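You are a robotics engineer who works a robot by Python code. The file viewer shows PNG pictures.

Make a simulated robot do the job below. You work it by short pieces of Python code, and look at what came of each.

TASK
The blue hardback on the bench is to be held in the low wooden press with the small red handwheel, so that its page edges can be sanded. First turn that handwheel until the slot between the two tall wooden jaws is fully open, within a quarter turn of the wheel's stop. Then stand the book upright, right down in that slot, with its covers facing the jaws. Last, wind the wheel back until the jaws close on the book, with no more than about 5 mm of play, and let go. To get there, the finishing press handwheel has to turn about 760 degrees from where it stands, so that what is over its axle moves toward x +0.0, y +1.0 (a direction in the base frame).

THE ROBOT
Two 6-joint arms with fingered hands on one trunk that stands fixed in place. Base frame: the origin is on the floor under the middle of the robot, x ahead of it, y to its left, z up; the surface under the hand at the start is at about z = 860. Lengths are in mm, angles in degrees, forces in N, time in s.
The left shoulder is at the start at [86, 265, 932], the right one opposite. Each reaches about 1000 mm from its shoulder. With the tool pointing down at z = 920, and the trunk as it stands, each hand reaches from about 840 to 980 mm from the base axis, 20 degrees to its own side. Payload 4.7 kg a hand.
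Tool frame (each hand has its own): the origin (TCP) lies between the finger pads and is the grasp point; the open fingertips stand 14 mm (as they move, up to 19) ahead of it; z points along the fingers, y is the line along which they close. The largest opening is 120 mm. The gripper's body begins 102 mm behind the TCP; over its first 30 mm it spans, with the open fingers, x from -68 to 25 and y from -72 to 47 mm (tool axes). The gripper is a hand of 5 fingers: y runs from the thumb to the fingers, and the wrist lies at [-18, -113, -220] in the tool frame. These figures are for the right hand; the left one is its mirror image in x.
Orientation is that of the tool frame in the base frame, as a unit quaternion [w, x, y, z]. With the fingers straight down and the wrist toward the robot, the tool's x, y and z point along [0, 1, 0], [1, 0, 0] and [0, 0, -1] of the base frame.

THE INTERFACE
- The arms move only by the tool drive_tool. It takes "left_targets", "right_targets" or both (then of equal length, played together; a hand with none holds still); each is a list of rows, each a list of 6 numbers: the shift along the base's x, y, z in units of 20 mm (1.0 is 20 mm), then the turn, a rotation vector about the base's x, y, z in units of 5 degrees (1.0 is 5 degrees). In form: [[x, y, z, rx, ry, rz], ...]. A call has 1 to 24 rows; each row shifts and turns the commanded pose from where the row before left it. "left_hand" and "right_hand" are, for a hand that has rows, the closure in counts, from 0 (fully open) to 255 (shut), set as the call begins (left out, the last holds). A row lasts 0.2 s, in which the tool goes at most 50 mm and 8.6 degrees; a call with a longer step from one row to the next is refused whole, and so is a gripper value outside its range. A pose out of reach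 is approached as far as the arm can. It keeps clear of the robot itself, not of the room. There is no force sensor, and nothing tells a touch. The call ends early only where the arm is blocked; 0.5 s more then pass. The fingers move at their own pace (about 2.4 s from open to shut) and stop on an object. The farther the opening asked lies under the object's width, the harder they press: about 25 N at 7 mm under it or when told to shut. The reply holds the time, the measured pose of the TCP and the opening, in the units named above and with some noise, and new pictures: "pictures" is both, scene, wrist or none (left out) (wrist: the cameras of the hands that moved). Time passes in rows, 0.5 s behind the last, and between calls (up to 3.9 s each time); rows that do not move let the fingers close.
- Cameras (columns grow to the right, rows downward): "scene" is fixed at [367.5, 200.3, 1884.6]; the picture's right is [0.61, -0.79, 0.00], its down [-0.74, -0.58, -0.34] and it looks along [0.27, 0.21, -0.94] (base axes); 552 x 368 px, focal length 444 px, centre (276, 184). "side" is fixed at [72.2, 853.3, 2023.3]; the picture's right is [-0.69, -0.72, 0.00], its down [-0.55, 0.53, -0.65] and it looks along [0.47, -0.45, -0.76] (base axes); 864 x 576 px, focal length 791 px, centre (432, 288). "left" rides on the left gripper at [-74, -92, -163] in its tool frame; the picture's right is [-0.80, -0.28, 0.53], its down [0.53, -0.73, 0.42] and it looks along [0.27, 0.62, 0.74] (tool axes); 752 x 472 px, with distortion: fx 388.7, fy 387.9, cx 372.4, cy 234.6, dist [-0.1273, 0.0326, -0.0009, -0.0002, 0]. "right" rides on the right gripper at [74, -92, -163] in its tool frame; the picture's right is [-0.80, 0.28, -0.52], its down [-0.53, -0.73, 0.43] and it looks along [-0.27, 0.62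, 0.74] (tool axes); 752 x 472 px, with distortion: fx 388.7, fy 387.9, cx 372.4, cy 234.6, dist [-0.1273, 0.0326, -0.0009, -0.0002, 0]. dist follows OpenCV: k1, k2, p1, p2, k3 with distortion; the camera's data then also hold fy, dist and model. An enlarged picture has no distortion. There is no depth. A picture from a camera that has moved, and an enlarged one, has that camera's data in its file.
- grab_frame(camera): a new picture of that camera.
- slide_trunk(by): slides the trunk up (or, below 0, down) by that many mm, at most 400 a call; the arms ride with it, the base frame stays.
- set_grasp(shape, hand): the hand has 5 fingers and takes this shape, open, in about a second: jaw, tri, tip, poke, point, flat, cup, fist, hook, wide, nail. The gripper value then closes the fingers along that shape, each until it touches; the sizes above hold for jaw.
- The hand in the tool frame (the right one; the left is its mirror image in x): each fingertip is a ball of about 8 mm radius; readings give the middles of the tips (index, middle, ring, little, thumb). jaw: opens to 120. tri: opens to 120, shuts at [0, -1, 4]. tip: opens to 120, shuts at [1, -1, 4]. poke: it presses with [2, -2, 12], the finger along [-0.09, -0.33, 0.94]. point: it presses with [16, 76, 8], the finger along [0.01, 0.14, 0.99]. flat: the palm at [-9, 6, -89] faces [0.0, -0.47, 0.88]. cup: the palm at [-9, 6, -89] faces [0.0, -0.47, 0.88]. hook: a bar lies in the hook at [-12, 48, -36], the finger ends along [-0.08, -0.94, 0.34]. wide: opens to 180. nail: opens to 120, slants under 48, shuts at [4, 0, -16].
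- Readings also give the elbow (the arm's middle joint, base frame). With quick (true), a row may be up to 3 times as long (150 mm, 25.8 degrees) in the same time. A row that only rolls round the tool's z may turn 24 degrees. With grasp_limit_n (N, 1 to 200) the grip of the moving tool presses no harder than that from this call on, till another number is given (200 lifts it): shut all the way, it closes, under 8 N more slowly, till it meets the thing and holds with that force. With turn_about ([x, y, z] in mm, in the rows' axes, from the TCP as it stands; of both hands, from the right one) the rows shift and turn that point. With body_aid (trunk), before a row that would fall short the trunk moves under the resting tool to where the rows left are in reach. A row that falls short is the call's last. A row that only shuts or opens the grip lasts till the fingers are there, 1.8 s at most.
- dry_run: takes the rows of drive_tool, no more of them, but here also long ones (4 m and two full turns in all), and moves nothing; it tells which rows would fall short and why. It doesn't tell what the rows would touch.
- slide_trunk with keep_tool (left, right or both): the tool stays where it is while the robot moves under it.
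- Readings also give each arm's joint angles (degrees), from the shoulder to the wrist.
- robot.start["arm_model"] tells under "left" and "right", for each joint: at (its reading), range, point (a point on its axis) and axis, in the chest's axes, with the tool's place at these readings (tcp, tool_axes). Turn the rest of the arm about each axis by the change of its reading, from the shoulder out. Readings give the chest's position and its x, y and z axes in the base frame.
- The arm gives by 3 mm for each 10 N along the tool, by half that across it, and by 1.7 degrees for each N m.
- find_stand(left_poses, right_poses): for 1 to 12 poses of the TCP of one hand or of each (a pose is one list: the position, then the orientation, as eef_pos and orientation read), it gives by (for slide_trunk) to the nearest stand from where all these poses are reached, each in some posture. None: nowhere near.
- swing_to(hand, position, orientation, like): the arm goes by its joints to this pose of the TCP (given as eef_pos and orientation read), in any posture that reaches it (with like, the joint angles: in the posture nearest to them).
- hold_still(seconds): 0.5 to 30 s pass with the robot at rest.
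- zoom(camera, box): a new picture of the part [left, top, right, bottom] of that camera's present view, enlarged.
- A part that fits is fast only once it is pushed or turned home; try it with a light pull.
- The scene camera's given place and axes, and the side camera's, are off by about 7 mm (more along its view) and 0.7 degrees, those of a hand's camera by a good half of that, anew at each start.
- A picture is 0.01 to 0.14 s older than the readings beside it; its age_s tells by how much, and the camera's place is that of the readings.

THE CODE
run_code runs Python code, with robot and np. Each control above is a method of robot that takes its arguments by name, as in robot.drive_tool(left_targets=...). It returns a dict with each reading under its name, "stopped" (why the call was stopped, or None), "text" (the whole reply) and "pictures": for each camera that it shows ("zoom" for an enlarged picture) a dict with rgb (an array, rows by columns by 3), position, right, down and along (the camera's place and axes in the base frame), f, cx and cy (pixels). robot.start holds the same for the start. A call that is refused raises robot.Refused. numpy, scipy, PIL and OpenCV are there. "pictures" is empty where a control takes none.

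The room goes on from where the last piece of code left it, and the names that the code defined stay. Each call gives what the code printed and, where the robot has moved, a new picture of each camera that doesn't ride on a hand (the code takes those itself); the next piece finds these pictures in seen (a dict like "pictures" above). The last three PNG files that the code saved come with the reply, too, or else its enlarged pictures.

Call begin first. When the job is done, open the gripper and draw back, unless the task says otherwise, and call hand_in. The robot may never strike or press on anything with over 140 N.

Request:
begin()

```text
The code runs in /workdir/runs/start0.
clock: 0.0
left_eef_pos: [347.8, 478.6, 1152.8]
left_orientation: [0.001, 0.707, 0.707, 0.0]
left_finger_gap: 119.8
left_shape: jaw
left_fingertips: [[-7.6, 67.4, 3.8], [12.9, 67.9, 4.9], [32.8, 69.0, -0.3], [51.2, 67.6, -22.1], [0.0, -68.3, 3.2]]
left_joint angles: [45.7, 129.8, 0.0, 104.2, 126.9, -88.6, 23.7]
left_elbow: [-7.9, 599.0, 1178.7]
right_eef_pos: [709.0, 20.0, 1212.3]
right_orientation: [0.0, 0.708, 0.707, -0.001]
right_finger_gap: 119.7
right_shape: jaw
right_fingertips: [[7.0, 67.4, 4.3], [-13.3, 68.3, 5.0], [-32.9, 69.1, 0.3], [-51.2, 67.4, -21.3], [-0.4, -69.2, 3.5]]
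right_joint angles: [121.4, 8.8, 0.0, 34.9, 13.9, -115.2, 25.1]
right_elbow: [431.9, -125.8, 1175.7]
trunk travel left (down, up): [-402.0, 538.0]
chest position: [2.1, 0.9, 924.7]
chest axes: [[1.0, -0.0004, -0.0031], [0.0004, 1.0, -0.0024], [0.0031, 0.0024, 1.0]]
at 0 s; pictures: scene, side
```

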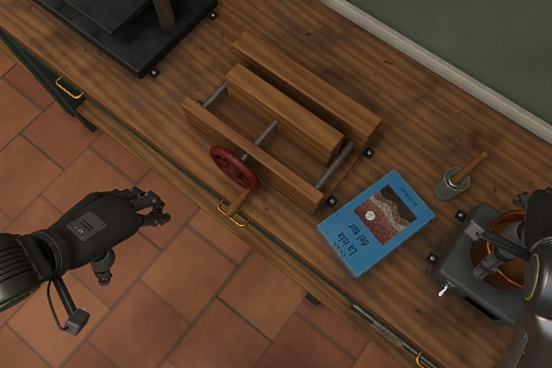

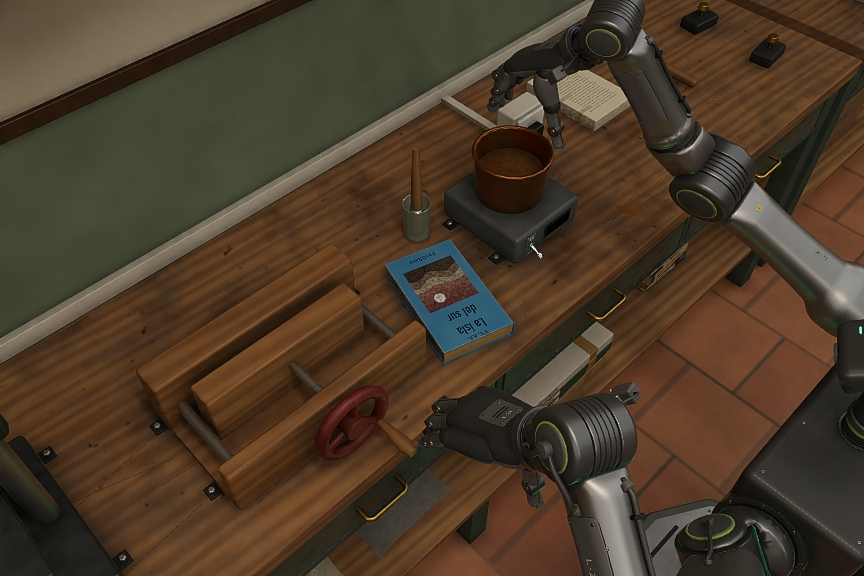

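```python
import json
print(robot.start.keys())
print(json.dumps(robot.start["arm_model"], default=str))
from PIL import Image
import os
def save(p, name):
    Image.fromarray(np.asarray(p['rgb']).astype(np.uint8)).save(name)
def meta(p):
    return {k:(np.round(v,4).tolist() if isinstance(v,(np.ndarray,list)) else v) for k,v in p.items() if k!='rgb'}
for k,p in robot.start['pictures'].items(): print(k, meta(p))
z1 = robot.zoom(camera='scene', box=[165,20,405,240])['pictures']['zoom']; save(z1,'z1.png'); print(meta(z1), z1['rgb'].shape)
z2 = robot.zoom(camera='side', box=[120,230,460,530])['pictures']['zoom']; save(z2,'z2.png'); print(meta(z2), z2['rgb'].shape)
z3 = robot.zoom(camera='side', box=[360,220,540,380])['pictures']['zoom']; save(z3,'z3.png'); print(meta(z3), z3['rgb'].shape)
```

```text
dict_keys(['stopped', 'text', 'clock', 'left_eef_pos', 'left_orientation', 'left_finger_gap', 'left_shape', 'left_fingertips', 'left_joint angles', 'left_elbow', 'right_eef_pos', 'right_orientation', 'right_finger_gap', 'right_shape', 'right_fingertips', 'right_joint angles', 'right_elbow', 'trunk travel left (down, up)', 'chest position', 'chest axes', 'pictures', 'arm_model'])
{"left": {"at": [45.72, 129.83, 0.0, 104.17, 126.87, -88.62, 23.65], "range": [[-66.0, 170.0], [-23.0, 147.0], [0.0, 0.0], [2.0, 144.0], [-164.0, 164.0], [-115.0, 115.0], [-172.0, 172.0]], "point": [[67.1, 189.1, 1.0], [83.1, 262.6, 7.7], [47.6, 365.2, 75.6], [-12.8, 597.7, 256.4], [61.5, 579.1, 334.3], [226.2, 489.8, 452.9], [259.5, 490.0, 409.2]], "axis": [[0.0009, -0.9546, -0.2978], [0.696, -0.2132, 0.6857], [0.0, 0.0, 0.0], [0.6623, 0.5594, -0.4983], [-0.7427, 0.4028, -0.5349], [-0.3186, -0.9152, -0.2469], [-0.6067, -0.0032, 0.7949]], "slides": [false, false, false, false, false, false, false], "tcp":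 [341.0, 472.8, 233.2], "tool_axes": [[-0.0003, 1.0, 0.0038], [1.0, 0.0003, 0.0061], [0.0061, 0.0038, -1.0]]}, "right": {"at": [121.35, 8.84, 0.0, 34.86, 13.85, -115.25, 25.13], "range": [[-66.0, 170.0], [-23.0, 147.0], [0.0, 0.0], [2.0, 144.0], [-164.0, 164.0], [-115.0, 115.0], [-172.0, 172.0]], "point": [[67.1, -193.5, 0.1], [86.1, -259.1, 32.4], [194.1, -221.9, 90.3], [429.3, -127.2, 251.9], [499.8, -88.8, 325.9], [587.0, -4.3, 511.4], [620.3, -4.2, 467.7]], "axis": [[-0.0009, -0.956, 0.2932], [0.5229, -0.2504, -0.8148], [0.0, 0.0, 0.0], [0.1229, -0.9237, 0.3628], [0.3933, 0.381, 0.8368], [0.3375, -0.9064, 0.2541], [0.6058, 0.0026, -0.7956]], "slides": [false, false, false, false, false, false, false], "tcp": [701.6, 14.3, 291.8], "tool_axes": [[0.0005, 1.0, 0.0036], [1.0, -0.0005, 0.0051], [0.0051, 0.0036, -1.0]]}}
scene {'position': [367.5, 200.3, 1884.6], 'right': [0.6139, -0.7894, 0.0], 'down': [-0.7423, -0.5772, -0.3402], 'along': [0.2686, 0.2089, -0.9403], 'f': 443.5, 'cx': 276.0, 'cy': 184.0, 'age_s': 0.113}
right {'position': [617.3, 94.6, 1376.7], 'right': [0.2791, -0.8036, 0.5256], 'down': [-0.7327, -0.532, -0.4245], 'along': [0.6208, -0.2667, -0.7373], 'f': 388.7, 'cx': 372.4, 'cy': 234.6, 'fy': 387.9, 'dist': [-0.1273, 0.0326, -0.0009, -0.0002, 0.0], 'model': 'radial', 'age_s': 0.034}
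left {'position': [256.4, 404.0, 1317.6], 'right': [-0.2801, -0.8044, -0.5239], 'down': [-0.7327, 0.5318, -0.4247], 'along': [0.6202, 0.2649, -0.7383], 'f': 388.7, 'cx': 372.4, 'cy': 234.6, 'fy': 387.9, 'dist': [-0.1273, 0.0326, -0.0009, -0.0002, 0.0], 'model': 'radial', 'age_s': 0.022}
side {'position': [72.2, 853.3, 2023.3], 'right': [-0.6926, -0.7213, 0.0], 'down': [-0.5487, 0.5268, -0.6492], 'along': [0.4683, -0.4496, -0.7606], 'f': 791.3, 'cx': 432.0, 'cy': 288.0, 'age_s': 0.066}
{'position': [367.5, 200.3, 1884.6], 'right': [0.6139, -0.7894, 0.0], 'down': [-0.7423, -0.5772, -0.3402], 'along': [0.2686, 0.2089, -0.9403], 'f': 741.9, 'cx': 260.9, 'cy': 274.3, 'age_s': 0.113} (368, 552, 3)
{'position': [72.2, 853.3, 2023.3], 'right': [-0.6926, -0.7213, 0.0], 'down': [-0.5487, 0.5268, -0.6492], 'along': [0.4683, -0.4496, -0.7606], 'f': 1519.2, 'cx': 704.6, 'cy': 111.4, 'age_s': 0.066} (576, 864, 3)
{'position': [72.2, 853.3, 2023.3], 'right': [-0.6926, -0.7213, 0.0], 'down': [-0.5487, 0.5268, -0.6492], 'along': [0.4683, -0.4496, -0.7606], 'f': 2848.6, 'cx': 367.2, 'cy': 244.8, 'age_s': 0.066} (576, 864, 3)
at 0 s; pictures: z1.png, z2.png, z3.png
```

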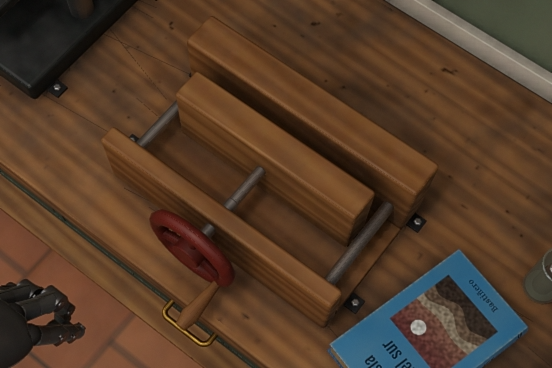

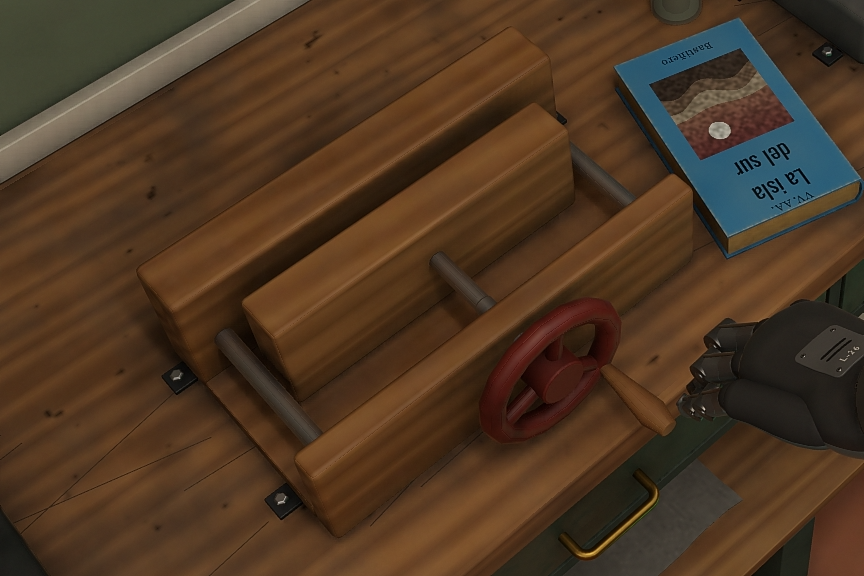

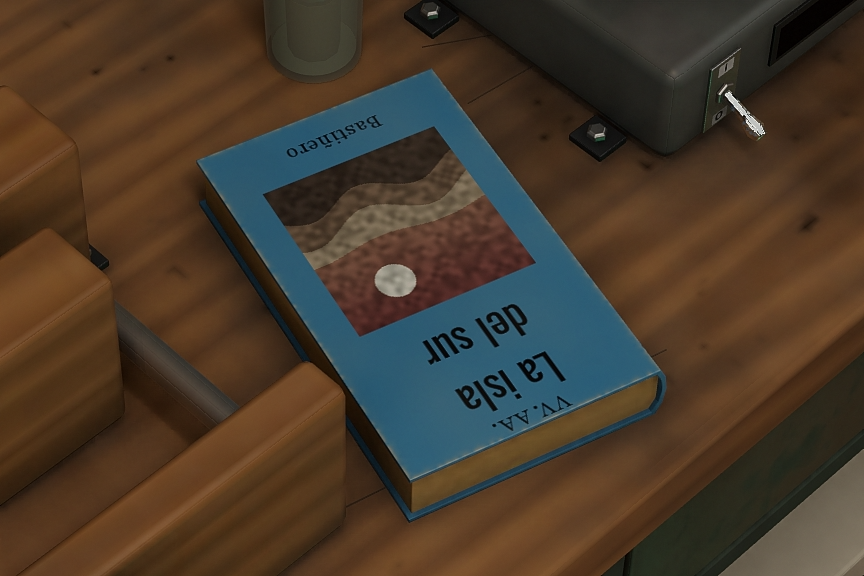

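```python
import cv2
from scipy.spatial.transform import Rotation as Rot
def ray(p,u,v):
    if 'dist' in p and p.get('dist') is not None:
        K=np.array([[p['f'],0,p['cx']],[0,p.get('fy',p['f']),p['cy']],[0,0,1.]])
        x,y=cv2.undistortPoints(np.array([[[u,v]]],float),K,np.array(p['dist'],float))[0,0]
    else:
        x=(u-p['cx'])/p['f']; y=(v-p['cy'])/p['f']
    d=np.array(p['right'])*x+np.array(p['down'])*y+np.array(p['along'])
    return np.array(p['position'],float), d/np.linalg.norm(d)
def onplane(p,u,v,val,ax=2):
    o,d=ray(p,u,v); t=(val-o[ax])/d[ax]; return o+t*d
def tri(*obs):
    A=np.zeros((3,3)); b=np.zeros(3); rs=[]
    for p,u,v in obs:
        o,d=ray(p,u,v); M=np.eye(3)-np.outer(d,d); A+=M; b+=M@o; rs.append((o,M))
    X=np.linalg.solve(A,b)
    return np.round(X,1), [round(float(np.linalg.norm(M@(X-o))),1) for o,M in rs]
def proj(p,X):
    X=np.atleast_2d(np.array(X,float))-np.array(p['position'])
    c=np.stack([X@np.array(p['right']),X@np.array(p['down']),X@np.array(p['along'])],1)
    if 'dist' in p and p.get('dist') is not None:
        K=np.array([[p['f'],0,p['cx']],[0,p.get('fy',p['f']),p['cy']],[0,0,1.]])
        return cv2.projectPoints(c,np.zeros(3),np.zeros(3),K,np.array(p['dist'],float))[0][:,0]
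    return np.stack([c[:,0]/c[:,2]*p['f']+p['cx'],c[:,1]/c[:,2]*p['f']+p['cy']],1)
def zoom(cam,box,name):
    z=robot.zoom(camera=cam,box=[int(b) for b in box])['pictures']['zoom']; save(z,name); return z
zw_sc=zoom('scene',[180,135,300,225],'a.png')
zw_si=zoom('side',[290,370,440,470],'b.png')
zb_sc=zoom('scene',[290,160,470,285],'c.png')
```

```text
at 0 s; pictures: a.png, b.png, c.png
```

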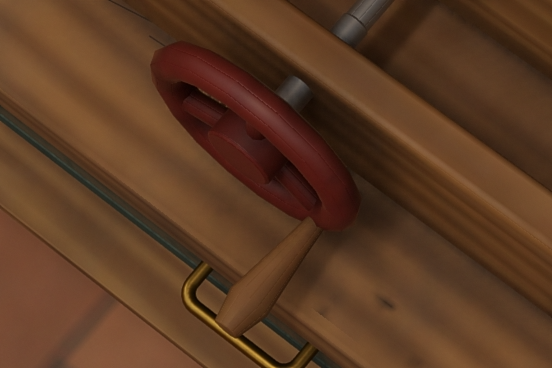

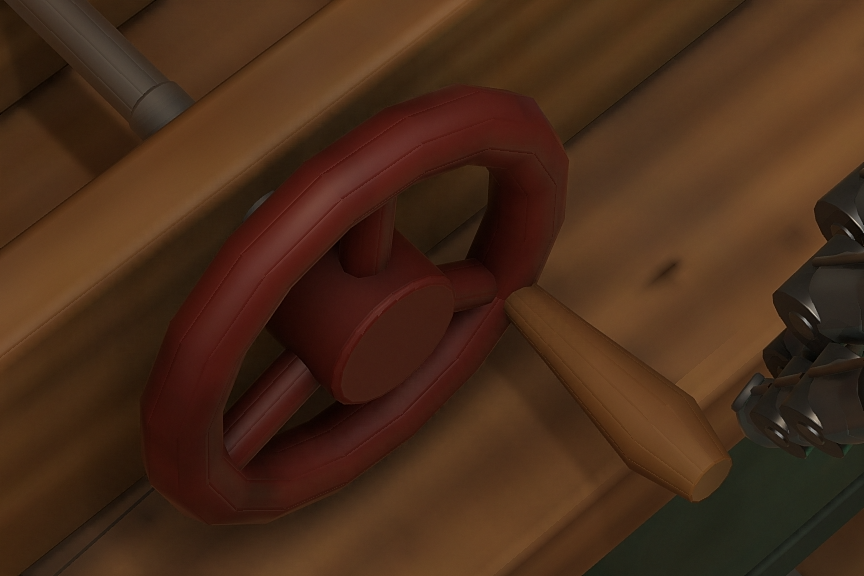

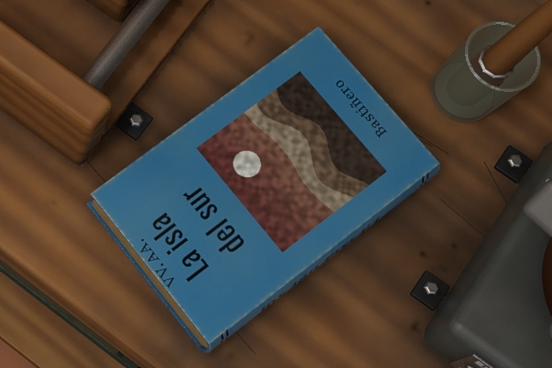

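```python
print('book top corners')
for a,b in [((91,195),(412,481)),((319,27),(197,161)),((439,165),(431,69)),((210,341),(658,373))]:
    print(tri((zb_sc,*a),(z3,*b)))
print('sun',tri((zb_sc,247,164),(z3,395,280)))
print('book bottom corner',tri((zb_sc,87,204),(z3,410,520)))
print('bolt',tri((zb_sc,429,288),(z3,597,131)), tri((zb_sc,514,162),(z3,430,9)))
print('hub',tri((zw_sc,237,160),(zw_si,397,340)))
print('handle tip',tri((zw_sc,227,328),(zw_si,712,479)))
print('handle base',tri((zw_sc,313,222),(zw_si,520,300)))
print('press pts')
for n,a,b in [('back top L far',(212,17),(137,268)),('back top R far',(438,166),(512,27)),('back top R near',(415,199),(549,57)),('back top L near',(189,42),(167,312)),
  ('mov L far',(197,72),(243,299)),('mov L near',(177,96),(275,341)),('mov R far',(373,190),(535,102)),('mov R near',(354,219),(566,132)),
  ('front L far',(113,128),(296,458)),('front L near',(102,141),(313,480)),('front R far',(341,290),(674,173)),('front R near',(331,305),(692,189)),
  ('screw at jaw',(260,171),(437,260)),('bolt R front',(354,302),None),('bolt L back',(135,138),(281,498))]:
    if b is not None: print(n,tri((z1,*a),(z2,*b)))
save(robot.start['pictures']['left'],'l.png'); save(robot.start['pictures']['right'],'r.png')
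```

```text
book top corners
(array([627.7, 283.1, 913.1]), [5.8, 5.8])
(array([853.4, 220.2, 911.7]), [6.2, 6.2])
(array([813.3,  85.4, 913.9]), [7.4, 7.4])
(array([592. , 148.6, 911.3]), [5.3, 5.3])
sun (array([721.8, 202.6, 914. ]), [6.3, 6.3])
book bottom corner (array([628. , 283.9, 881.3]), [5.6, 5.6])
bolt (array([733.1,  38.7, 893.3]), [6.8, 6.8]) (array([862.6,  36.9, 890.6]), [7.5, 7.5])
hub (array([592.3, 502.1, 962.7]), [5.5, 5.5])
handle tip (array([521.6, 455.4, 922.9]), [4.8, 4.8])
handle base (array([598.4, 456.7, 924. ]), [4.8, 4.8])
press pts
back top L far (array([ 893.4,  697.5, 1002.7]), [4.6, 4.6])
back top R far (array([ 893.6,  306.2, 1000.2]), [5.6, 5.6])
back top R near (array([838. , 304.7, 999. ]), [8.9, 8.9])
back top L near (array([844.5, 700.7, 994.9]), [5.4, 5.4])
mov L far (array([ 805.5,  652.6, 1006.7]), [4.6, 4.6])
mov L near (array([762.1, 654.2, 997. ]), [4.1, 4.1])
mov R far (array([ 805.4,  352.8, 1006.8]), [3.8, 3.8])
mov R near (array([762.7, 350.9, 998.5]), [6.6, 6.6])
front L far (array([673.2, 697.5, 984.2]), [4.0, 4.0])
front L near (array([650.2, 697.9, 981.1]), [4.8, 4.8])
front R far (array([674.1, 307.5, 986.3]), [4.0, 4.0])
front R near (array([651.6, 306.4, 983.2]), [4.7, 4.7])
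screw at jaw (array([757.4, 503.1, 961. ]), [5.8, 5.8])
bolt L back (array([711.7, 712.2, 885.3]), [1.7, 1.7])
at 0 s; pictures: l.png, r.png
```

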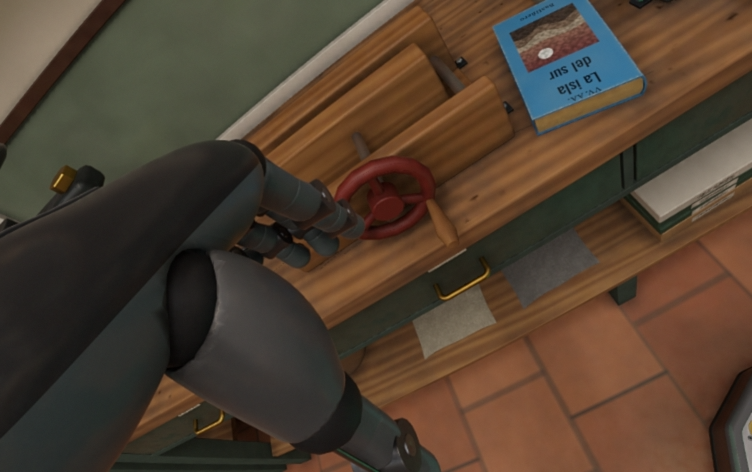

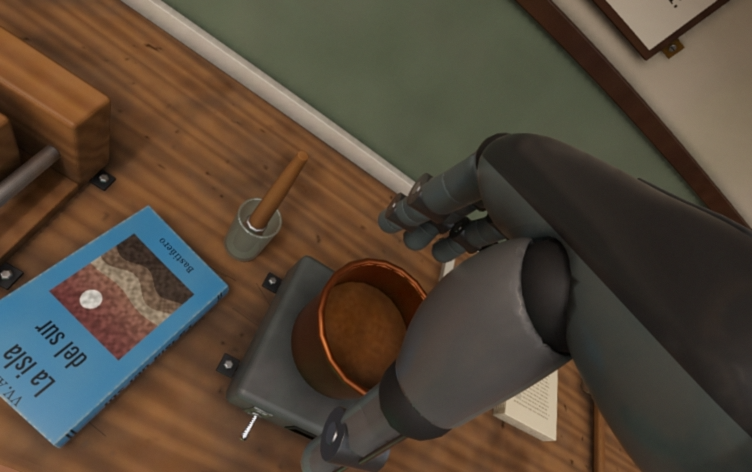

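```python
from scipy.optimize import least_squares
AM=robot.start['arm_model']
def q2R(q): return Rot.from_quat([q[1],q[2],q[3],q[0]]).as_matrix()
def R2q(R):
    q=Rot.from_matrix(R).as_quat(); return [float(q[3]),float(q[0]),float(q[1]),float(q[2])]
def rv(v): return Rot.from_rotvec(np.radians(np.array(v,float))).as_matrix()
def fk(hand,q,chest=np.array([2.1,0.9,924.7]),pts=False):
    m=AM[hand]; R=np.eye(3); t=np.zeros(3); P=[]
    for i in range(7):
        a=np.array(m['axis'][i]); p=np.array(m['point'][i]); P.append(R@p+t+chest)
        if np.linalg.norm(a)<0.5: continue
        Ri=Rot.from_rotvec(a/np.linalg.norm(a)*np.radians(q[i]-m['at'][i])).as_matrix()
        t=t+R@(p-Ri@p); R=R@Ri
    pos=R@np.array(m['tcp'])+t+chest; Rt=R@np.array(m['tool_axes']).T
    return (pos,Rt,np.array(P)) if pts else (pos,Rt)
IDX=[0,1,3,4,5,6]
def ik(hand,pos,R,q0,cz=924.7):
    m=AM[hand]; lo=np.array(m['range'])[IDX,0]; hi=np.array(m['range'])[IDX,1]
    ch=np.array([2.1,0.9,cz])
    def f(x):
        q=np.zeros(7); q[IDX]=x; p,Rt=fk(hand,q,ch)
        return np.r_[p-pos,300*Rot.from_matrix(Rt@R.T).as_rotvec()]
    r=least_squares(f,np.clip(np.array(q0,float)[IDX],lo+.01,hi-.01),bounds=(lo,hi),max_nfev=60)
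    q=np.zeros(7); q[IDX]=r.x
    return q,float(np.linalg.norm(r.fun))
def ikall(hand,pos,R,cz=924.7,n=14):
    rng=np.random.default_rng(0); m=AM[hand]; out=[]
    for i in range(n):
        q0=[rng.uniform(a,b) for a,b in m['range']]
        q,e=ik(hand,np.array(pos,float),R,q0,cz)
        if e<1 and not any(np.abs(q-o).max()<3 for o in out): out.append(q)
    return out
def Rzy(z,y):
    z=np.array(z,float); z/=np.linalg.norm(z); y=np.array(y,float); y-=z*(y@z); y/=np.linalg.norm(y)
    return np.stack([np.cross(y,z),y,z],1)
np.set_printoptions(precision=1,suppress=True,linewidth=160)
import time
t0=time.time()
for name,R in [('fingers top',Rzy([1,0,0],[0,0,1])),('shake',Rzy([1,0,0],[0,1,0])),('shake45',Rzy([1,0,-1],[0,1,0])),('thumb top',Rzy([1,0,0],[0,0,-1]))]:
    for cz in [925,1125,1275]:
        s=ikall('left',[540,502,945],R,cz,8)
        print(name,cz,[(q[IDX],fk('left',q,np.array([2,1,cz]),True)[2][3]) for q in s])
print(time.time()-t0)
# bench edge
sc=robot.start['pictures']['scene']; si=robot.start['pictures']['side']; L0=robot.start['pictures']['left']; R0=robot.start['pictures']['right']
print(tri((L0,536,121),(z3,412,481)), tri((L0,536,121),(zb_sc,91,195)))
print('sun',tri((L0,545,53),(R0,91,299)))
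print('corner',tri((L0,643,76),(R0,57,443)))
```

```text
fingers top 925 [(array([-17.1,  85.5, 132.5, -68.5, -58.4, 134.7]), array([ 47.4, 691.8, 892.4])), (array([-17.1,  85.6, 132.5, 111.5,  58.5, -45.3]), array([ 47.4, 691.9, 892.8]))]
fingers top 1125 [(array([-15.4,  46.3, 115.1,  63.5,  36.1, -23.1]), array([ -3.7, 573.4, 837.1]))]
fingers top 1275 [(array([-12.9,  31.5,  92.3,  28.9,  47.2,   3.5]), array([  4.5, 488.4, 916. ]))]
shake 925 []
shake 1125 [(array([ -6.2,  33.4, 137.8, -34.2, -68.9, 144.1]), array([ 55.7, 501.8, 769.3]))]
shake 1275 [(array([-13.6,  19.7, 118.3, -55.1, -44.4, 160.1]), array([ -3.9, 409. , 879.1]))]
shake45 925 []
shake45 1125 []
shake45 1275 [(array([  1.4,  32.4, 132.1, -11.6, -98.1, 110.8]), array([113. , 495.2, 917.4]))]
thumb top 925 []
thumb top 1125 [(array([ -10.5,   83.5,  138.2,   34.6,  -53.9, -119.5]), array([  65.9,  690.8, 1076.6])), (array([-47.4, 135.8, 136.1, 158.4,  44.3, 146.9]), array([ 224.6,  586.9, 1354.8])), (array([ -10.5,   83.6,  138.2, -145.4,   53.9,   60.5]), array([  65.9,  690.8, 1076.9])), (array([-47.4, 135.9, 136.1, -21.6, -44.4, -33.1]), array([ 224.6,  586.9, 1354.8]))]
thumb top 1275 [(array([ -13.1,   51.7,  127.6,   26.8,  -53.9, -148.5]), array([  16.5,  600.4, 1014.2])), (array([ -13.1,   51.7,  127.6, -153.2,   53.9,   31.5]), array([  16.4,  600.4, 1014.3]))]
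11.681694269180298
(array([655.8, 263.8, 859.9]), [6.6, 6.6]) (array([626.7, 280.4, 889.1]), [2.9, 2.9])
sun (array([725.6, 198.4, 890.9]), [0.6, 0.6])
corner (array([591.9, 141.1, 885.7]), [1.3, 1.3])
at 0 s; pictures: none, as the robot has not moved
```

```python
S={'last':robot.start}
CMD={}
def upd(r):
    S['last']=r
    if r.get('stopped'): print('STOPPED:',r['stopped'])
    return r
def pose(h='left'):
    r=S['last']; return np.array(r[h+'_eef_pos'],float), q2R(r[h+'_orientation'])
def sync(h='left'): CMD[h]=pose(h)
def st(h='left'):
    r=S['last']; p,R=pose(h)
    s=f"t={r['clock']} {h} p={p} z={np.round(R[:,2],3).tolist()} y={np.round(R[:,1],3).tolist()} gap={r[h+'_finger_gap']} q={np.array(r[h+'_joint angles'])[IDX]} chest={r['chest position'][2]}"
    if h in CMD: s+=f" err={p-CMD[h][0]} rerr={np.degrees(Rot.from_matrix(R@CMD[h][1].T).as_rotvec())}"
    print(s)
def rows_to(p0,R0_,p1,R1,step=30,astep=6):
    dp=np.array(p1,float)-p0; dr=np.degrees(Rot.from_matrix(R1@R0_.T).as_rotvec())
    n=max(1,int(np.ceil(max(np.linalg.norm(dp)/step,np.linalg.norm(dr)/astep)-1e-6)))
    return [list(map(float,np.r_[dp/20/n,dr/5/n]))]*n
def drive(rows,h='left',grip=None,**kw):
    r=None
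    for i in range(0,len(rows),24):
        ch=rows[i:i+24]; a={h+'_targets':ch}
        if grip is not None: a[h+'_hand']=int(grip)
        r=upd(robot.drive_tool(**a,**kw))
        p,R=CMD[h]
        for w in ch: p=p+20*np.array(w[:3]); R=rv(5*np.array(w[3:]))@R
        CMD[h]=(p,R)
        if r.get('stopped'):
            print(r['text']); sync(h); break
    return r
def goto(p=None,R=None,h='left',step=30,astep=6,grip=None,**kw):
    p0,R0_=CMD[h]
    return drive(rows_to(p0,R0_,p0 if p is None else p,R0_ if R is None else R,step,astep),h,grip,**kw)
def grip(v,h='left',n=1,**kw): return drive([[0,0,0,0,0,0]]*n,h,v,**kw)
def frame(cam,name=None):
    r=robot.grab_frame(camera=cam); p=r['pictures'][cam]
    if cam in('left','right'):
        p['tool']=(np.array(r[cam+'_eef_pos'],float),q2R(r[cam+'_orientation'])) if cam+'_eef_pos' in r else pose(cam)
    if name: save(p,name)
    return p
r=upd(robot.slide_trunk(by=340)); print(r['text'])
Rf=Rzy([1,0,0],[0,0,1])
for pos in ([450,502,1100],[450,502,1000]):
    print(ikall('left',pos,Rf,1265,8))
```

```text
clock: 4.9
left_eef_pos: [347.7, 478.3, 1493.2]
left_orientation: [0.0, 0.707, 0.707, -0.001]
left_finger_gap: 119.8
left_shape: jaw
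left_fingertips: [[-7.6, 67.4, 3.8], [12.9, 67.9, 4.9], [32.8, 69.0, -0.3], [51.2, 67.6, -22.1], [0.0, -68.3, 3.2]]
left_joint angles: [45.5, 130.2, 0.0, 103.9, 127.3, -88.5, 23.3]
left_elbow: [-10.0, 599.8, 1519.9]
right_eef_pos: [708.6, 20.0, 1551.6]
right_orientation: [0.0, 0.708, 0.707, -0.001]
right_finger_gap: 119.7
right_shape: jaw
right_fingertips: [[7.0, 67.4, 4.3], [-13.3, 68.3, 5.0], [-32.9, 69.1, 0.3], [-51.2, 67.4, -21.3], [-0.4, -69.2, 3.5]]
right_joint angles: [121.8, 8.9, 0.0, 34.1, 13.9, -115.0, 25.0]
right_elbow: [431.0, -123.6, 1515.2]
trunk travel left (down, up): [-742.0, 198.0]
chest position: [3.6, 2.0, 1263.3]
chest axes: [[1.0, 0.0, -0.0031], [0.0, 1.0, -0.0023], [0.0031, 0.0023, 1.0]]
[array([-29.6,  53.5,   0. , 124.5,  68.1,  46.5, -26. ])]
[array([-26.7,  39.4,   0. , 110.4,  42.9,  46.6,  -6.8])]
at 5 s; pictures: scene, side
```

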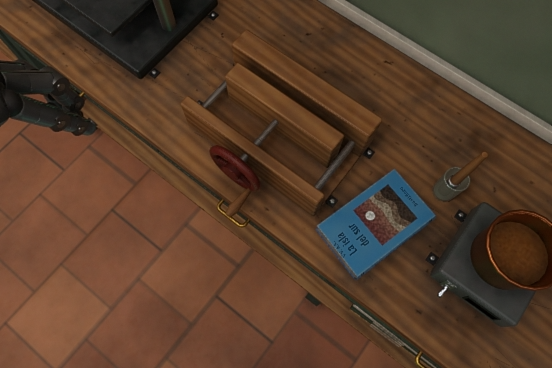

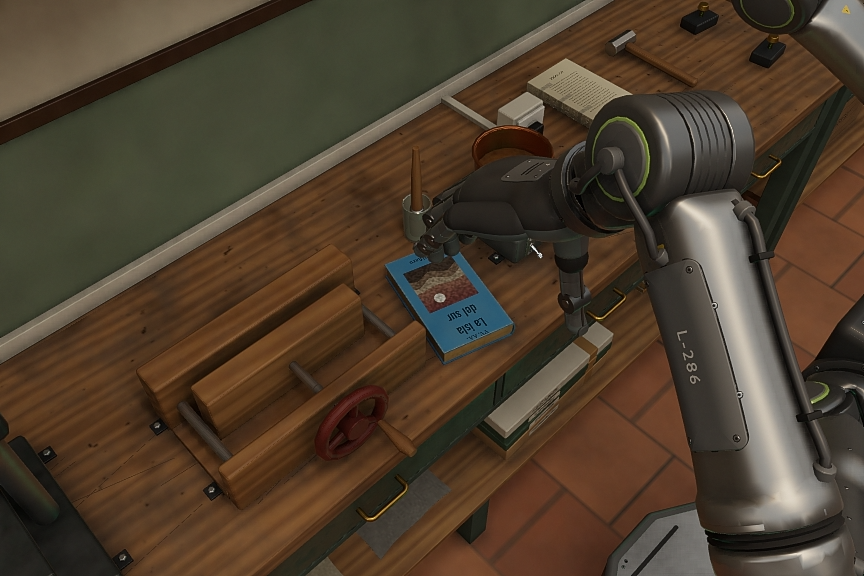

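```python
def Rp(pitch,yaw=0): return rv([0,0,yaw])@rv([0,pitch,0])@Rf
for pos,pi in (([480,480,1150],80),([480,480,1150],45),([520,200,1100],80),([800,502,1230],90),([800,502,1080],90),([520,240,880],0),([600,200,1030],45),([700,180,1090],90)):
    print(pos,pi,[q[IDX] for q in ikall('left',pos,Rp(pi),1265,8)])
```

```text
[480, 480, 1150] 80 []
[480, 480, 1150] 45 []
[520, 200, 1100] 80 []
[800, 502, 1230] 90 [array([ 66.7,  47.1,  64.8,  39.8, -99.1,   0.1])]
[800, 502, 1080] 90 [array([ 51.6,  43.8,  71.1,  39.5, -88.6,   1.6])]
[520, 240, 880] 0 [array([-16.4,  -4.6,  96.8,  -9.8,  46. ,   7.5])]
[600, 200, 1030] 45 [array([  7.7, -10.5, 139.2,  -5.5, -64.3,  -7.2])]
[700, 180, 1090] 90 []
at 5 s; pictures: none, as the robot has not moved
```

```python
sync('left'); sync('right')
V={'L0':L0,'R0':R0}
L0['tool']=(np.array(robot.start['left_eef_pos']),q2R(robot.start['left_orientation']))
R0['tool']=(np.array(robot.start['right_eef_pos']),q2R(robot.start['right_orientation']))
V['L1']=frame('left','l1.png'); V['R1']=frame('right','r1.png')
print(robot.grab_frame(camera='left').keys())
p0,R0_=CMD['left']
for tgt,R in (([560,600,1200],Rp(90)),([600,560,1150],Rp(80,-20)),([480,600,1150],Rp(70,0))):
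    rows=rows_to(p0,R0_,tgt,R)
    print(tgt,robot.dry_run(left_targets=rows)['text'])
```

```text
dict_keys(['stopped', 'text', 'taken', 'pictures'])
[560, 600, 1200] left hand would fall short: row 3, 4, 5, 6, 7, 8, 9, 10, 11, 12, 13 (row 3: the arm can't take that pose from this posture; short by 30.0 mm and 0.0 degrees; another posture of the arm reaches the last pose; with body_aid the robot looks for a place from which the rows are in reach)
left fingertips at the last pose, as now bent (base frame): [[627.0, 592.0, 1197.0], [627.0, 612.0, 1196.0], [628.0, 632.0, 1201.0], [626.0, 650.0, 1223.0], [490.0, 599.0, 1198.0]]
[600, 560, 1150] left hand would fall short: row 2, 3, 4, 5, 6, 7, 8, 9, 10, 11, 12, 13, 14, 15 (row 2: the arm can't take that pose from this posture; short by 9.0 mm and 0.0 degrees; another posture of the arm reaches the last pose; with body_aid the robot looks for a place from which the rows are in reach)
left fingertips at the last pose, as now bent (base frame): [[660.0, 528.0, 1159.0], [667.0, 547.0, 1159.0], [674.0, 566.0, 1164.0], [675.0, 585.0, 1185.0], [536.0, 581.0, 1136.0]]
[480, 600, 1150] left hand would fall short: row 2, 3, 4, 5, 6, 7, 8, 9, 10, 11, 12, 13 (row 2: the arm can't take that pose from this posture; short by 29.0 mm and 1.0 degrees; the last pose is in reach with the trunk moved by -400.0 mm; with body_aid the robot looks for a place from which the rows are in reach)
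left fingertips at the last pose, as now bent (base frame): [[545.0, 592.0, 1171.0], [545.0, 612.0, 1170.0], [544.0, 632.0, 1175.0], [535.0, 650.0, 1195.0], [416.0, 599.0, 1125.0]]
at 5 s; pictures: scene, side, l1.png, r1.png
```

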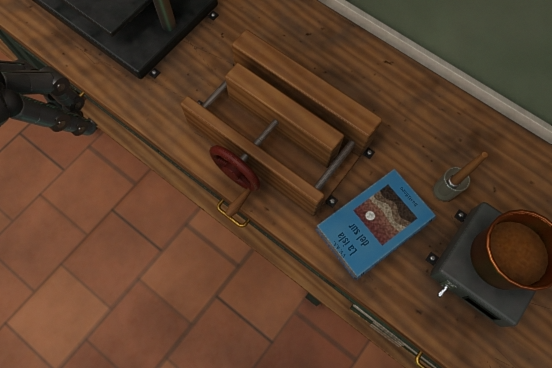

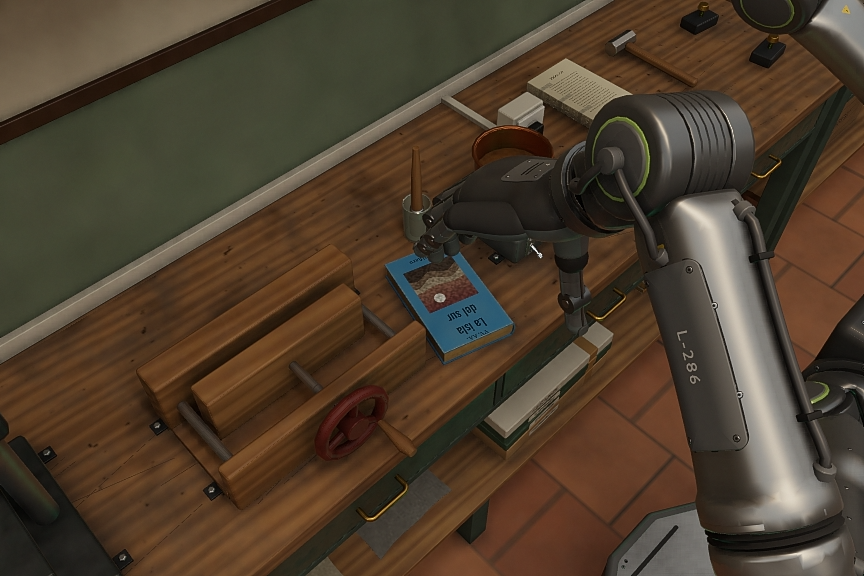

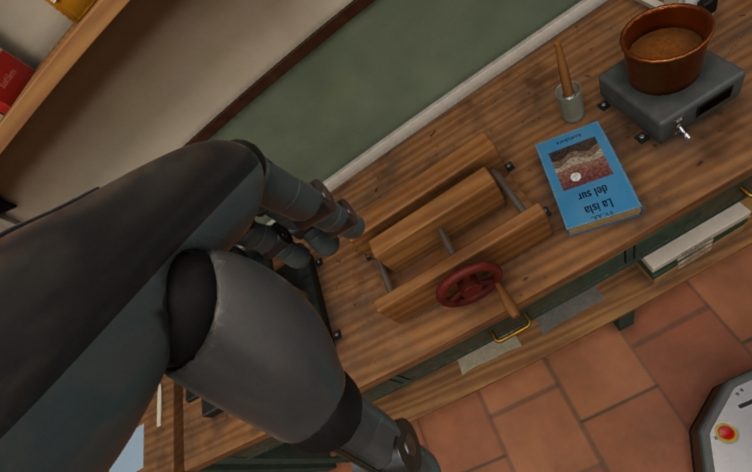

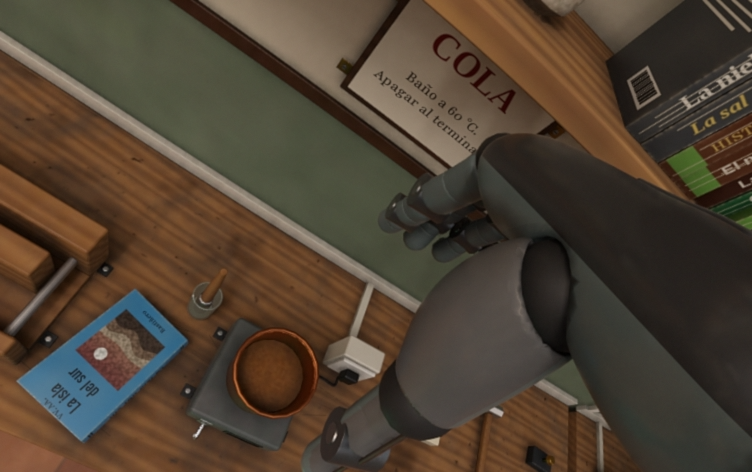

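```python
def tri_xz(*obs):
    A=[];b=[]
    for p,u,v in obs:
        o,d=ray(p,u,v); n=np.array([-d[2],d[0]]); n/=np.linalg.norm(n); A.append(n); b.append(n@o[[0,2]])
    A=np.array(A); b=np.array(b); x=np.linalg.lstsq(A,b,rcond=None)[0]; return x, A@x-b
print('shelf lower edge',tri_xz((V['L1'],0,150),(V['L1'],128,0),(V['R1'],428,0),(V['R1'],545,105)))
print('wall/bench',tri_xz((V['L1'],500,62),(V['R1'],200,190),(R0,250,100)))
for p,u,v in [(L0,500,228),(L0,700,98),(L0,340,325),(V['L1'],600,252),(V['L1'],400,369),(sc,200,182),(si,500,372)]:
    print(onplane(p,u,v,860))
```

```text
shelf lower edge (array([ 928.5, 1608.2]), array([-1.8,  1.8,  0. , -0. ]))
wall/bench (array([1101.5,  935.5]), array([-12.2,  -3.3,  15.3]))
[529.1 397.9 860. ]
[533.8 106.  860. ]
[528.1 667.6 860. ]
[562.4 253.9 860. ]
[550.4 742.6 860. ]
[549.5 578.8 860. ]
[563.8 214.3 860. ]
at 5 s; pictures: none, as the robot has not moved
```

```python
def _rod(a,th):
    K=np.array([[0,-a[2],a[1]],[a[2],0,-a[0]],[-a[1],a[0],0]]); return np.eye(3)+np.sin(th)*K+(1-np.cos(th))*K@K
MOD={}
for h in('left','right'):
    m=AM[h]; ax=np.array(m['axis'])[IDX]; ax/=np.linalg.norm(ax,axis=1)[:,None]
    Rt=Rot.from_matrix(np.array(m['tool_axes']).T).as_matrix()
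    MOD[h]=(ax,np.array(m['point'])[IDX],np.array(m['at'])[IDX],np.array(m['range'])[IDX],np.array(m['tcp']),Rt)
def fk6(h,q,cz):
    ax,pt,at,rg,tcp,Rt=MOD[h]; R=np.eye(3); t=np.array([3.0,1.5,cz]); P=[];A=[]
    for i in range(6):
        P.append(R@pt[i]+t); A.append(R@ax[i]); Ri=_rod(ax[i],np.radians(q[i]-at[i])); t=t+R@(pt[i]-Ri@pt[i]); R=R@Ri
    return R@tcp+t,R@Rt,np.array(P),np.array(A)
def ik6(h,pos,R,q0,cz,it=40):
    rg=MOD[h][3]; q=np.clip(np.array(q0,float),rg[:,0],rg[:,1])
    for k in range(it):
        p,Rc,P,A=fk6(h,q,cz); e=np.r_[pos-p,300*cv2.Rodrigues(R@Rc.T)[0][:,0]]
        if np.linalg.norm(e)<0.2: break
        J=np.r_[np.cross(A,p-P).T,300*A.T]
        dq=np.degrees(J.T@np.linalg.solve(J@J.T+25*np.eye(6),e)); dq*=min(1,25/np.abs(dq).max())
        q=np.clip(q+dq,rg[:,0],rg[:,1])
    return q,float(np.linalg.norm(e))
def ikall6(h,pos,R,cz,n=12):
    rng=np.random.default_rng(1); rg=MOD[h][3]; out=[]
    for i in range(n):
        q,e=ik6(h,np.array(pos,float),R,rng.uniform(rg[:,0],rg[:,1]),cz)
        if e<1 and not any(np.abs(q-o).max()<3 for o in out): out.append(q)
    return out
def q7(q): return [float(q[0]),float(q[1]),0.0]+[float(v) for v in q[2:]]
def qnow(h='left'): return np.array(S['last'][h+'_joint angles'])[IDX]
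def cznow(): return S['last']['chest position'][2]
def simpath(h,poses,q0,cz,show=True):
    q=np.array(q0,float); out=[]
    for p,R in poses:
        qn,e=ik6(h,np.array(p,float),R,q,cz); out.append((qn,e,np.abs(qn-q).max())); q=qn
        if show: print(np.round(p),np.round(qn),'e=%.1f dq=%.0f'%out[-1][1:])
    return out
t0=time.time()
for pos,pi,ya in (([650,650,1200],80,0),([620,620,1130],70,-30),([600,620,1100],50,-20),([720,450,1150],80,0),([650,350,1130],55,0),([560,420,1080],30,0),([560,600,1080],40,0)):
    print(pos,pi,ya,ikall6('left',pos,Rp(pi,ya),1265))
print(time.time()-t0)
```

```text
[650, 650, 1200] 80 0 [array([ 31.7,  79.7,  87.1,  75.6, -73.2,   6.5]), array([-37.7, 139.9,  82.5,   8.6,  19.8, 127.5])]
[620, 620, 1130] 70 -30 [array([ 15.3,  82.2,  83.7, 113.6, -55.8, -38.2])]
[600, 620, 1100] 50 -20 [array([-11.8,  89.3,  95.5,  -9.5,  17.7,  94.5])]
[720, 450, 1150] 80 0 [array([ 43.5,  50.7, 101.8,  45.3, -93.8,  20.3]), array([  43.5,   50.7,  101.8, -134.8,   93.8, -159.7])]
[650, 350, 1130] 55 0 [array([ 26.6,  41.1, 134. ,  21.5, -84.1,  32.4]), array([  26.6,   41.1,  134. , -158.5,   84.1, -147.6])]
[560, 420, 1080] 30 0 [array([ -9.2,  49.5, 137.4, -17.1, -36.3,  62.7]), array([  -9.2,   49.5,  137.3,  162.9,   36.3, -117.3])]
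[560, 600, 1080] 40 0 [array([-28. ,  91.2, 116.9, -54. , -29.8, 139.4]), array([-28.1,  91.3, 116.9, 126. ,  29.8, -40.5])]
1.9543945789337158
at 5 s; pictures: none, as the robot has not moved
```

```python
def swing(pos,R,like=None,h='left'):
    a=dict(hand=h,position=[float(v) for v in pos],orientation=R2q(R))
    if like is not None: a['like']=q7(like)
    r=upd(robot.swing_to(**a)); CMD[h]=(np.array(pos,float),R); st(h); return r
def view(key,h='left',name=None):
    p=robot.grab_frame(camera=h)['pictures'][h]; p['tool']=pose(h); p['cam']=h; V[key]=p
    if name: save(p,name)
    return p
for k,h in (('L0','left'),('L1','left'),('R0','right'),('R1','right')): V[k]['cam']=h
swing([740,500,1230],Rp(85),[50,55,85,45,-95,15])
view('L2',name='l2.png')
p0,R0_=CMD['left']
print(robot.dry_run(left_targets=rows_to(p0,R0_,[640,430,1150],Rp(58)))['text'])
```

```text
Traceback (most recent call last):
  File "code10", line 11, in <module>
    swing([740,500,1230],Rp(85),[50,55,85,45,-95,15])
    ~~~~~^^^^^^^^^^^^^^^^^^^^^^^^^^^^^^^^^^^^^^^^^^^^
  File "code10", line 5, in swing
    r=upd(robot.swing_to(**a)); CMD[h]=(np.array(pos,float),R); st(h); return r
          ~~~~~~~~~~~~~~^^^^^
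Refused: it found no way there; nothing moved
at 5 s; pictures: scene, side
```

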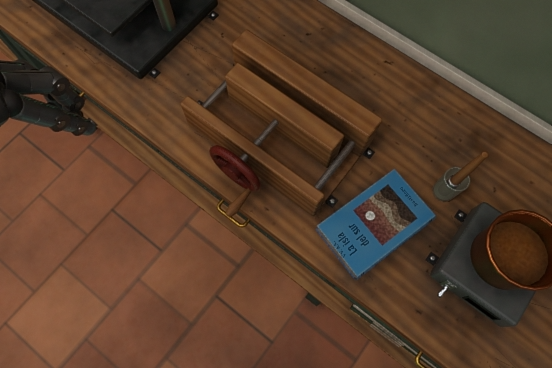

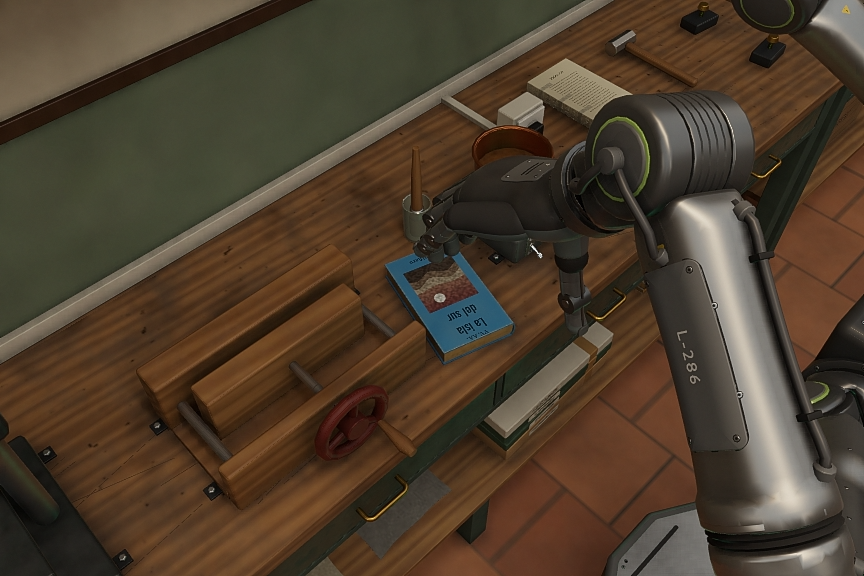

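```python
qa=qnow(); qb=ik6('left',np.array([740,500,1230.]),Rp(85),[50,55,85,45,-95,15],1265)[0]; print(qa,qb)
for s in np.linspace(0,1,11):
    q=qa+(qb-qa)*s; p,R,P,A=fk6('left',q,1265); J=np.r_[np.cross(A,p-P).T,300*A.T]
    print(round(s,1),q,p,R[:,2].round(2).tolist(),'wrist',P[4],'det %.2f'%(np.linalg.det(J)/1e15))
for (u,v) in [(140,76),(215,2),(10,2)]: print(onplane(sc,u,v,880))
```

```text
[ 45.5 130.2 103.9 127.3 -88.5  23.3] [ 56.2  54.1  85.5  49.4 -99.8  11.2]
0.0 [ 45.5 130.2 103.9 127.3 -88.5  23.3] [ 343.2  473.9 1499.7] [0.01, 0.0, -1.0] wrist [ 228.6  491.3 1719.5] det -0.49
0.1 [ 46.6 122.6 102.1 119.5 -89.6  22.1] [ 379.1  506.4 1486.9] [0.05, 0.01, -1.0] wrist [ 255.8  524.8 1701.8] det -0.32
0.2 [ 47.6 115.  100.2 111.7 -90.8  20.9] [ 417.9  534.  1470. ] [0.08, 0.01, -1.0] wrist [ 287.   553.3 1680.4] det -0.13
0.3 [ 48.7 107.4  98.4 103.9 -91.9  19.7] [ 458.9  555.9 1449.2] [0.11, 0.0, -0.99] wrist [ 322.   576.  1655.6] det 0.08
0.4 [ 49.8  99.8  96.5  96.1 -93.   18.4] [ 501.4  571.2 1424.7] [0.13, 0.0, -0.99] wrist [ 360.1  591.9 1628.1] det 0.29
0.5 [ 50.8  92.2  94.7  88.3 -94.1  17.2] [ 544.7  579.4 1397. ] [0.15, -0.0, -0.99] wrist [ 400.7  600.5 1598.4] det 0.51
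0.6 [ 51.9  84.5  92.8  80.6 -95.3  16. ] [ 587.9  579.9 1366.5] [0.15, -0.01, -0.99] wrist [ 442.9  601.1 1567.1] det 0.73
0.7 [ 53.   76.9  91.   72.8 -96.4  14.8] [ 630.   572.3 1333.7] [0.15, -0.01, -0.99] wrist [ 485.7  593.2 1535. ] det 0.94
0.8 [ 54.   69.3  89.1  65.  -97.5  13.6] [ 670.   556.4 1299.6] [0.13, -0.01, -0.99] wrist [ 528.2  576.8 1502.5] det 1.14
0.9 [ 55.1  61.7  87.3  57.2 -98.7  12.4] [ 707.   532.2 1264.7] [0.11, -0.01, -0.99] wrist [ 569.3  551.6 1470.5] det 1.33
1.0 [ 56.2  54.1  85.5  49.4 -99.8  11.2] [ 740.  500. 1230.] [0.09, 0.0, -1.0] wrist [ 607.8  517.8 1439.6] det 1.49
[673.4 893.3 880. ]
[980.8 895.8 880. ]
[ 624.7 1353.6  880. ]
at 5 s; pictures: none, as the robot has not moved
```

```python
def swingq(q,h='left'):
    p,R,_,_=fk6(h,np.array(q,float),cznow()); return swing(p,R,q,h)
try:
    swingq(qa+(qb-qa)*0.55)
    view('L2',name='l2.png')
except robot.Refused as e: print('refused',e)
```

```text
t=9.2 left p=[ 566.6  580.8 1380.2] z=[0.148, -0.009, -0.989] y=[0.989, -0.019, 0.148] gap=119.9 q=[  4.3 131.1  91.5 130.2 -47.4   1.6] chest=1263.5 err=[ 0.3  0.2 -0.1] rerr=[-0.2  0.1 -0. ]
at 9 s; pictures: scene, side, l2.png
```

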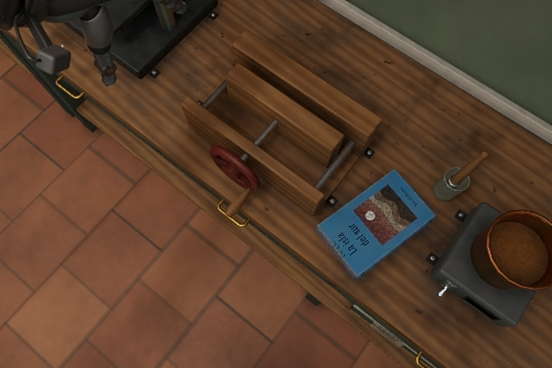

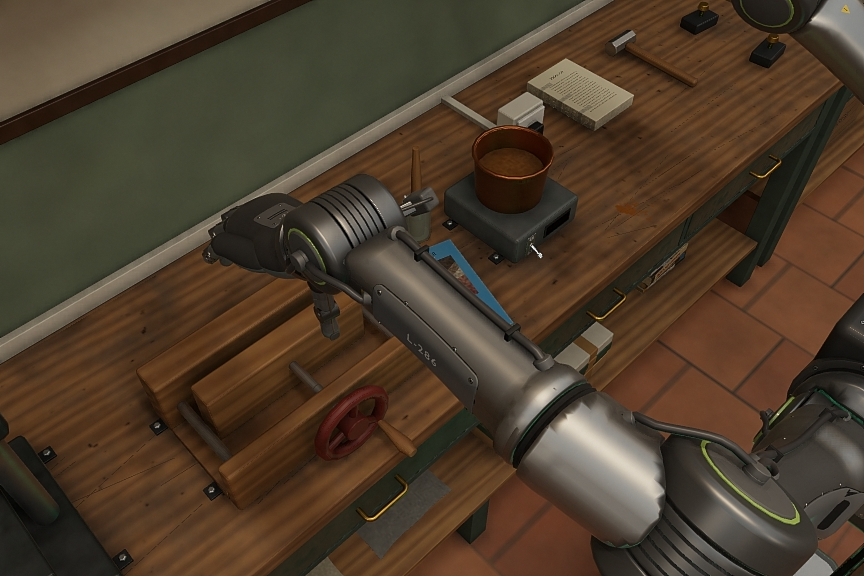

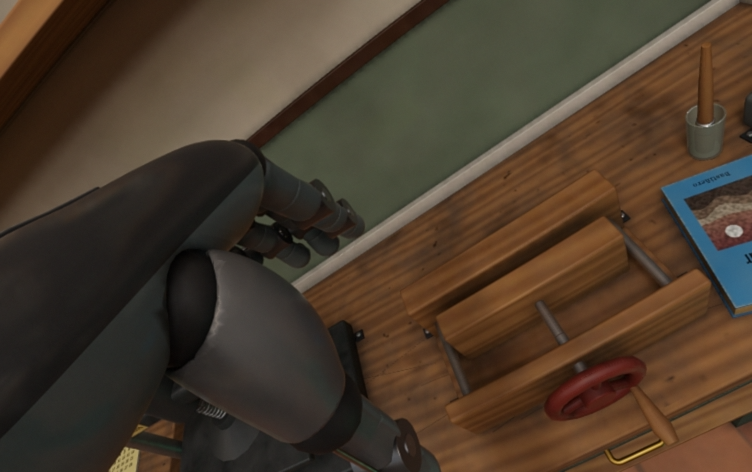

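```python
for pos,pi in (([640,480,1220],50),([600,500,1200],35),([520,500,1200],10)):
    sols=ikall6('left',pos,Rp(pi),1263,20); print(pos,pi,sols)
    print(robot.dry_run(left_targets=rows_to(*CMD['left'],pos,Rp(pi)))['text'])
```

```text
[640, 480, 1220] 50 [array([-27.4, 138.1, 123.2, -23.3, -39.9, 156.1]), array([  16.2,   81.3,  125.8, -143.8,   51.5, -124.8]), array([ 16.2,  81.3, 125.8,  36.2, -51.5,  55.2])]
every row is in reach
left fingertips at the last pose, as now bent (base frame): [[695.0, 473.0, 1261.0], [695.0, 493.0, 1260.0], [693.0, 513.0, 1264.0], [677.0, 531.0, 1280.0], [589.0, 480.0, 1173.0]]
[600, 500, 1200] 35 [array([ -8.9,  92.6, 130.8, -16.4, -39.8, 105.3]), array([-35.6, 127.2, 129.2, -40.2, -61.4, 154.3]), array([ -8.9,  92.7, 130.8, 163.6,  39.8, -74.6])]
left hand would fall short: row 2, 3, 4, 5, 6, 7, 8 (row 2: the arm can't take that pose from this posture; short by 16.0 mm and 4.0 degrees; another posture of the arm reaches the last pose; with body_aid the robot looks for a place from which the rows are in reach)
left fingertips at the last pose, as now bent (base frame): [[642.0, 493.0, 1254.0], [643.0, 513.0, 1253.0], [640.0, 533.0, 1257.0], [620.0, 551.0, 1268.0], [563.0, 500.0, 1142.0]]
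[520, 500, 1200] 10 [array([-24.3,  80.7, 134.3, -68.8, -52.6, 131.7]), array([-24.3,  80.8, 134.3, 111.2,  52.6, -48.3])]
left hand would fall short: row 2, 3, 4, 5, 6, 7, 8, 9, 10, 11, 12 (row 2: the arm can't take that pose from this posture; short by 16.0 mm and 6.0 degrees; another posture of the arm reaches the last pose; with body_aid the robot looks for a place from which the rows are in reach)
left fingertips at the last pose, as now bent (base frame): [[535.0, 493.0, 1267.0], [536.0, 513.0, 1266.0], [532.0, 533.0, 1268.0], [510.0, 551.0, 1270.0], [511.0, 500.0, 1132.0]]
at 9 s; pictures: scene, side
```

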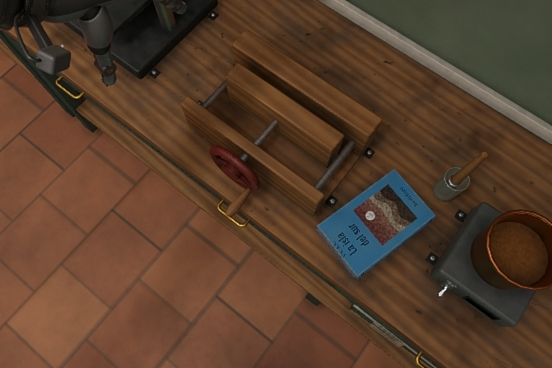

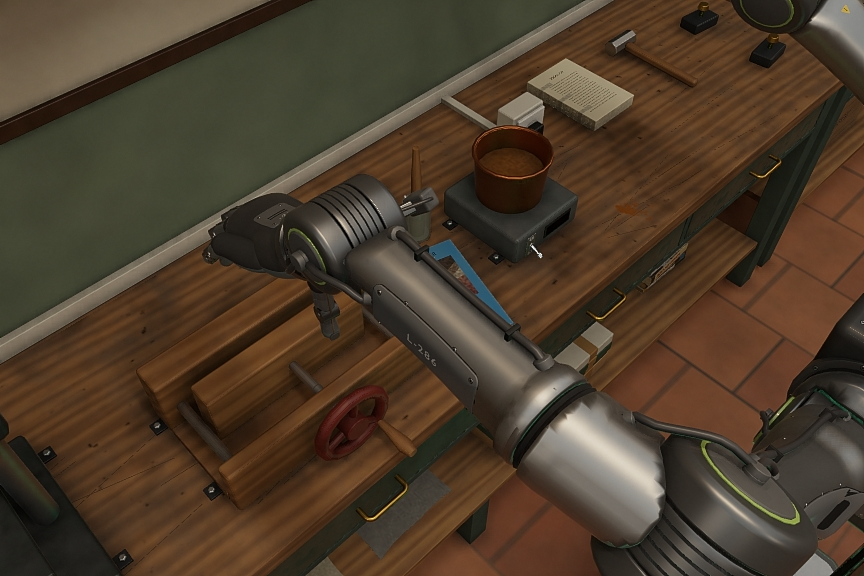

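```python
for pos,pi in (([700,420,1200],50),([680,420,1200],30),([600,450,1150],10)):
    sols=ikall6('left',pos,Rp(pi),1263,20); print(pos,pi,sols)
    sols=sorted([s for s in sols if s[1]<80],key=lambda s:abs(s[3]))
    if not sols: continue
    try:
        swing(pos,Rp(pi),sols[0]); break
    except robot.Refused as e: print('refused',e)
view('L3',name='l3.png');
```

```text
[700, 420, 1200] 50 [array([  30.2,   55.6,  122.6, -149.5,   69.3, -143.7]), array([ 30.2,  55.6, 122.6,  30.5, -69.4,  36.4])]
refused it found no way there; nothing moved
[680, 420, 1200] 30 [array([ 17.2,  53.2, 128. ,   6.2, -48. ,  48.5])]
refused it found no way there; nothing moved
[600, 450, 1150] 10 [array([ -4.4,  49.4, 127.1, -58. , -26.6, 100.4]), array([ -4.4,  49.4, 127.1, 122. ,  26.6, -79.6])]
refused it found no way there; nothing moved
at 9 s; pictures: scene, side, l3.png
```

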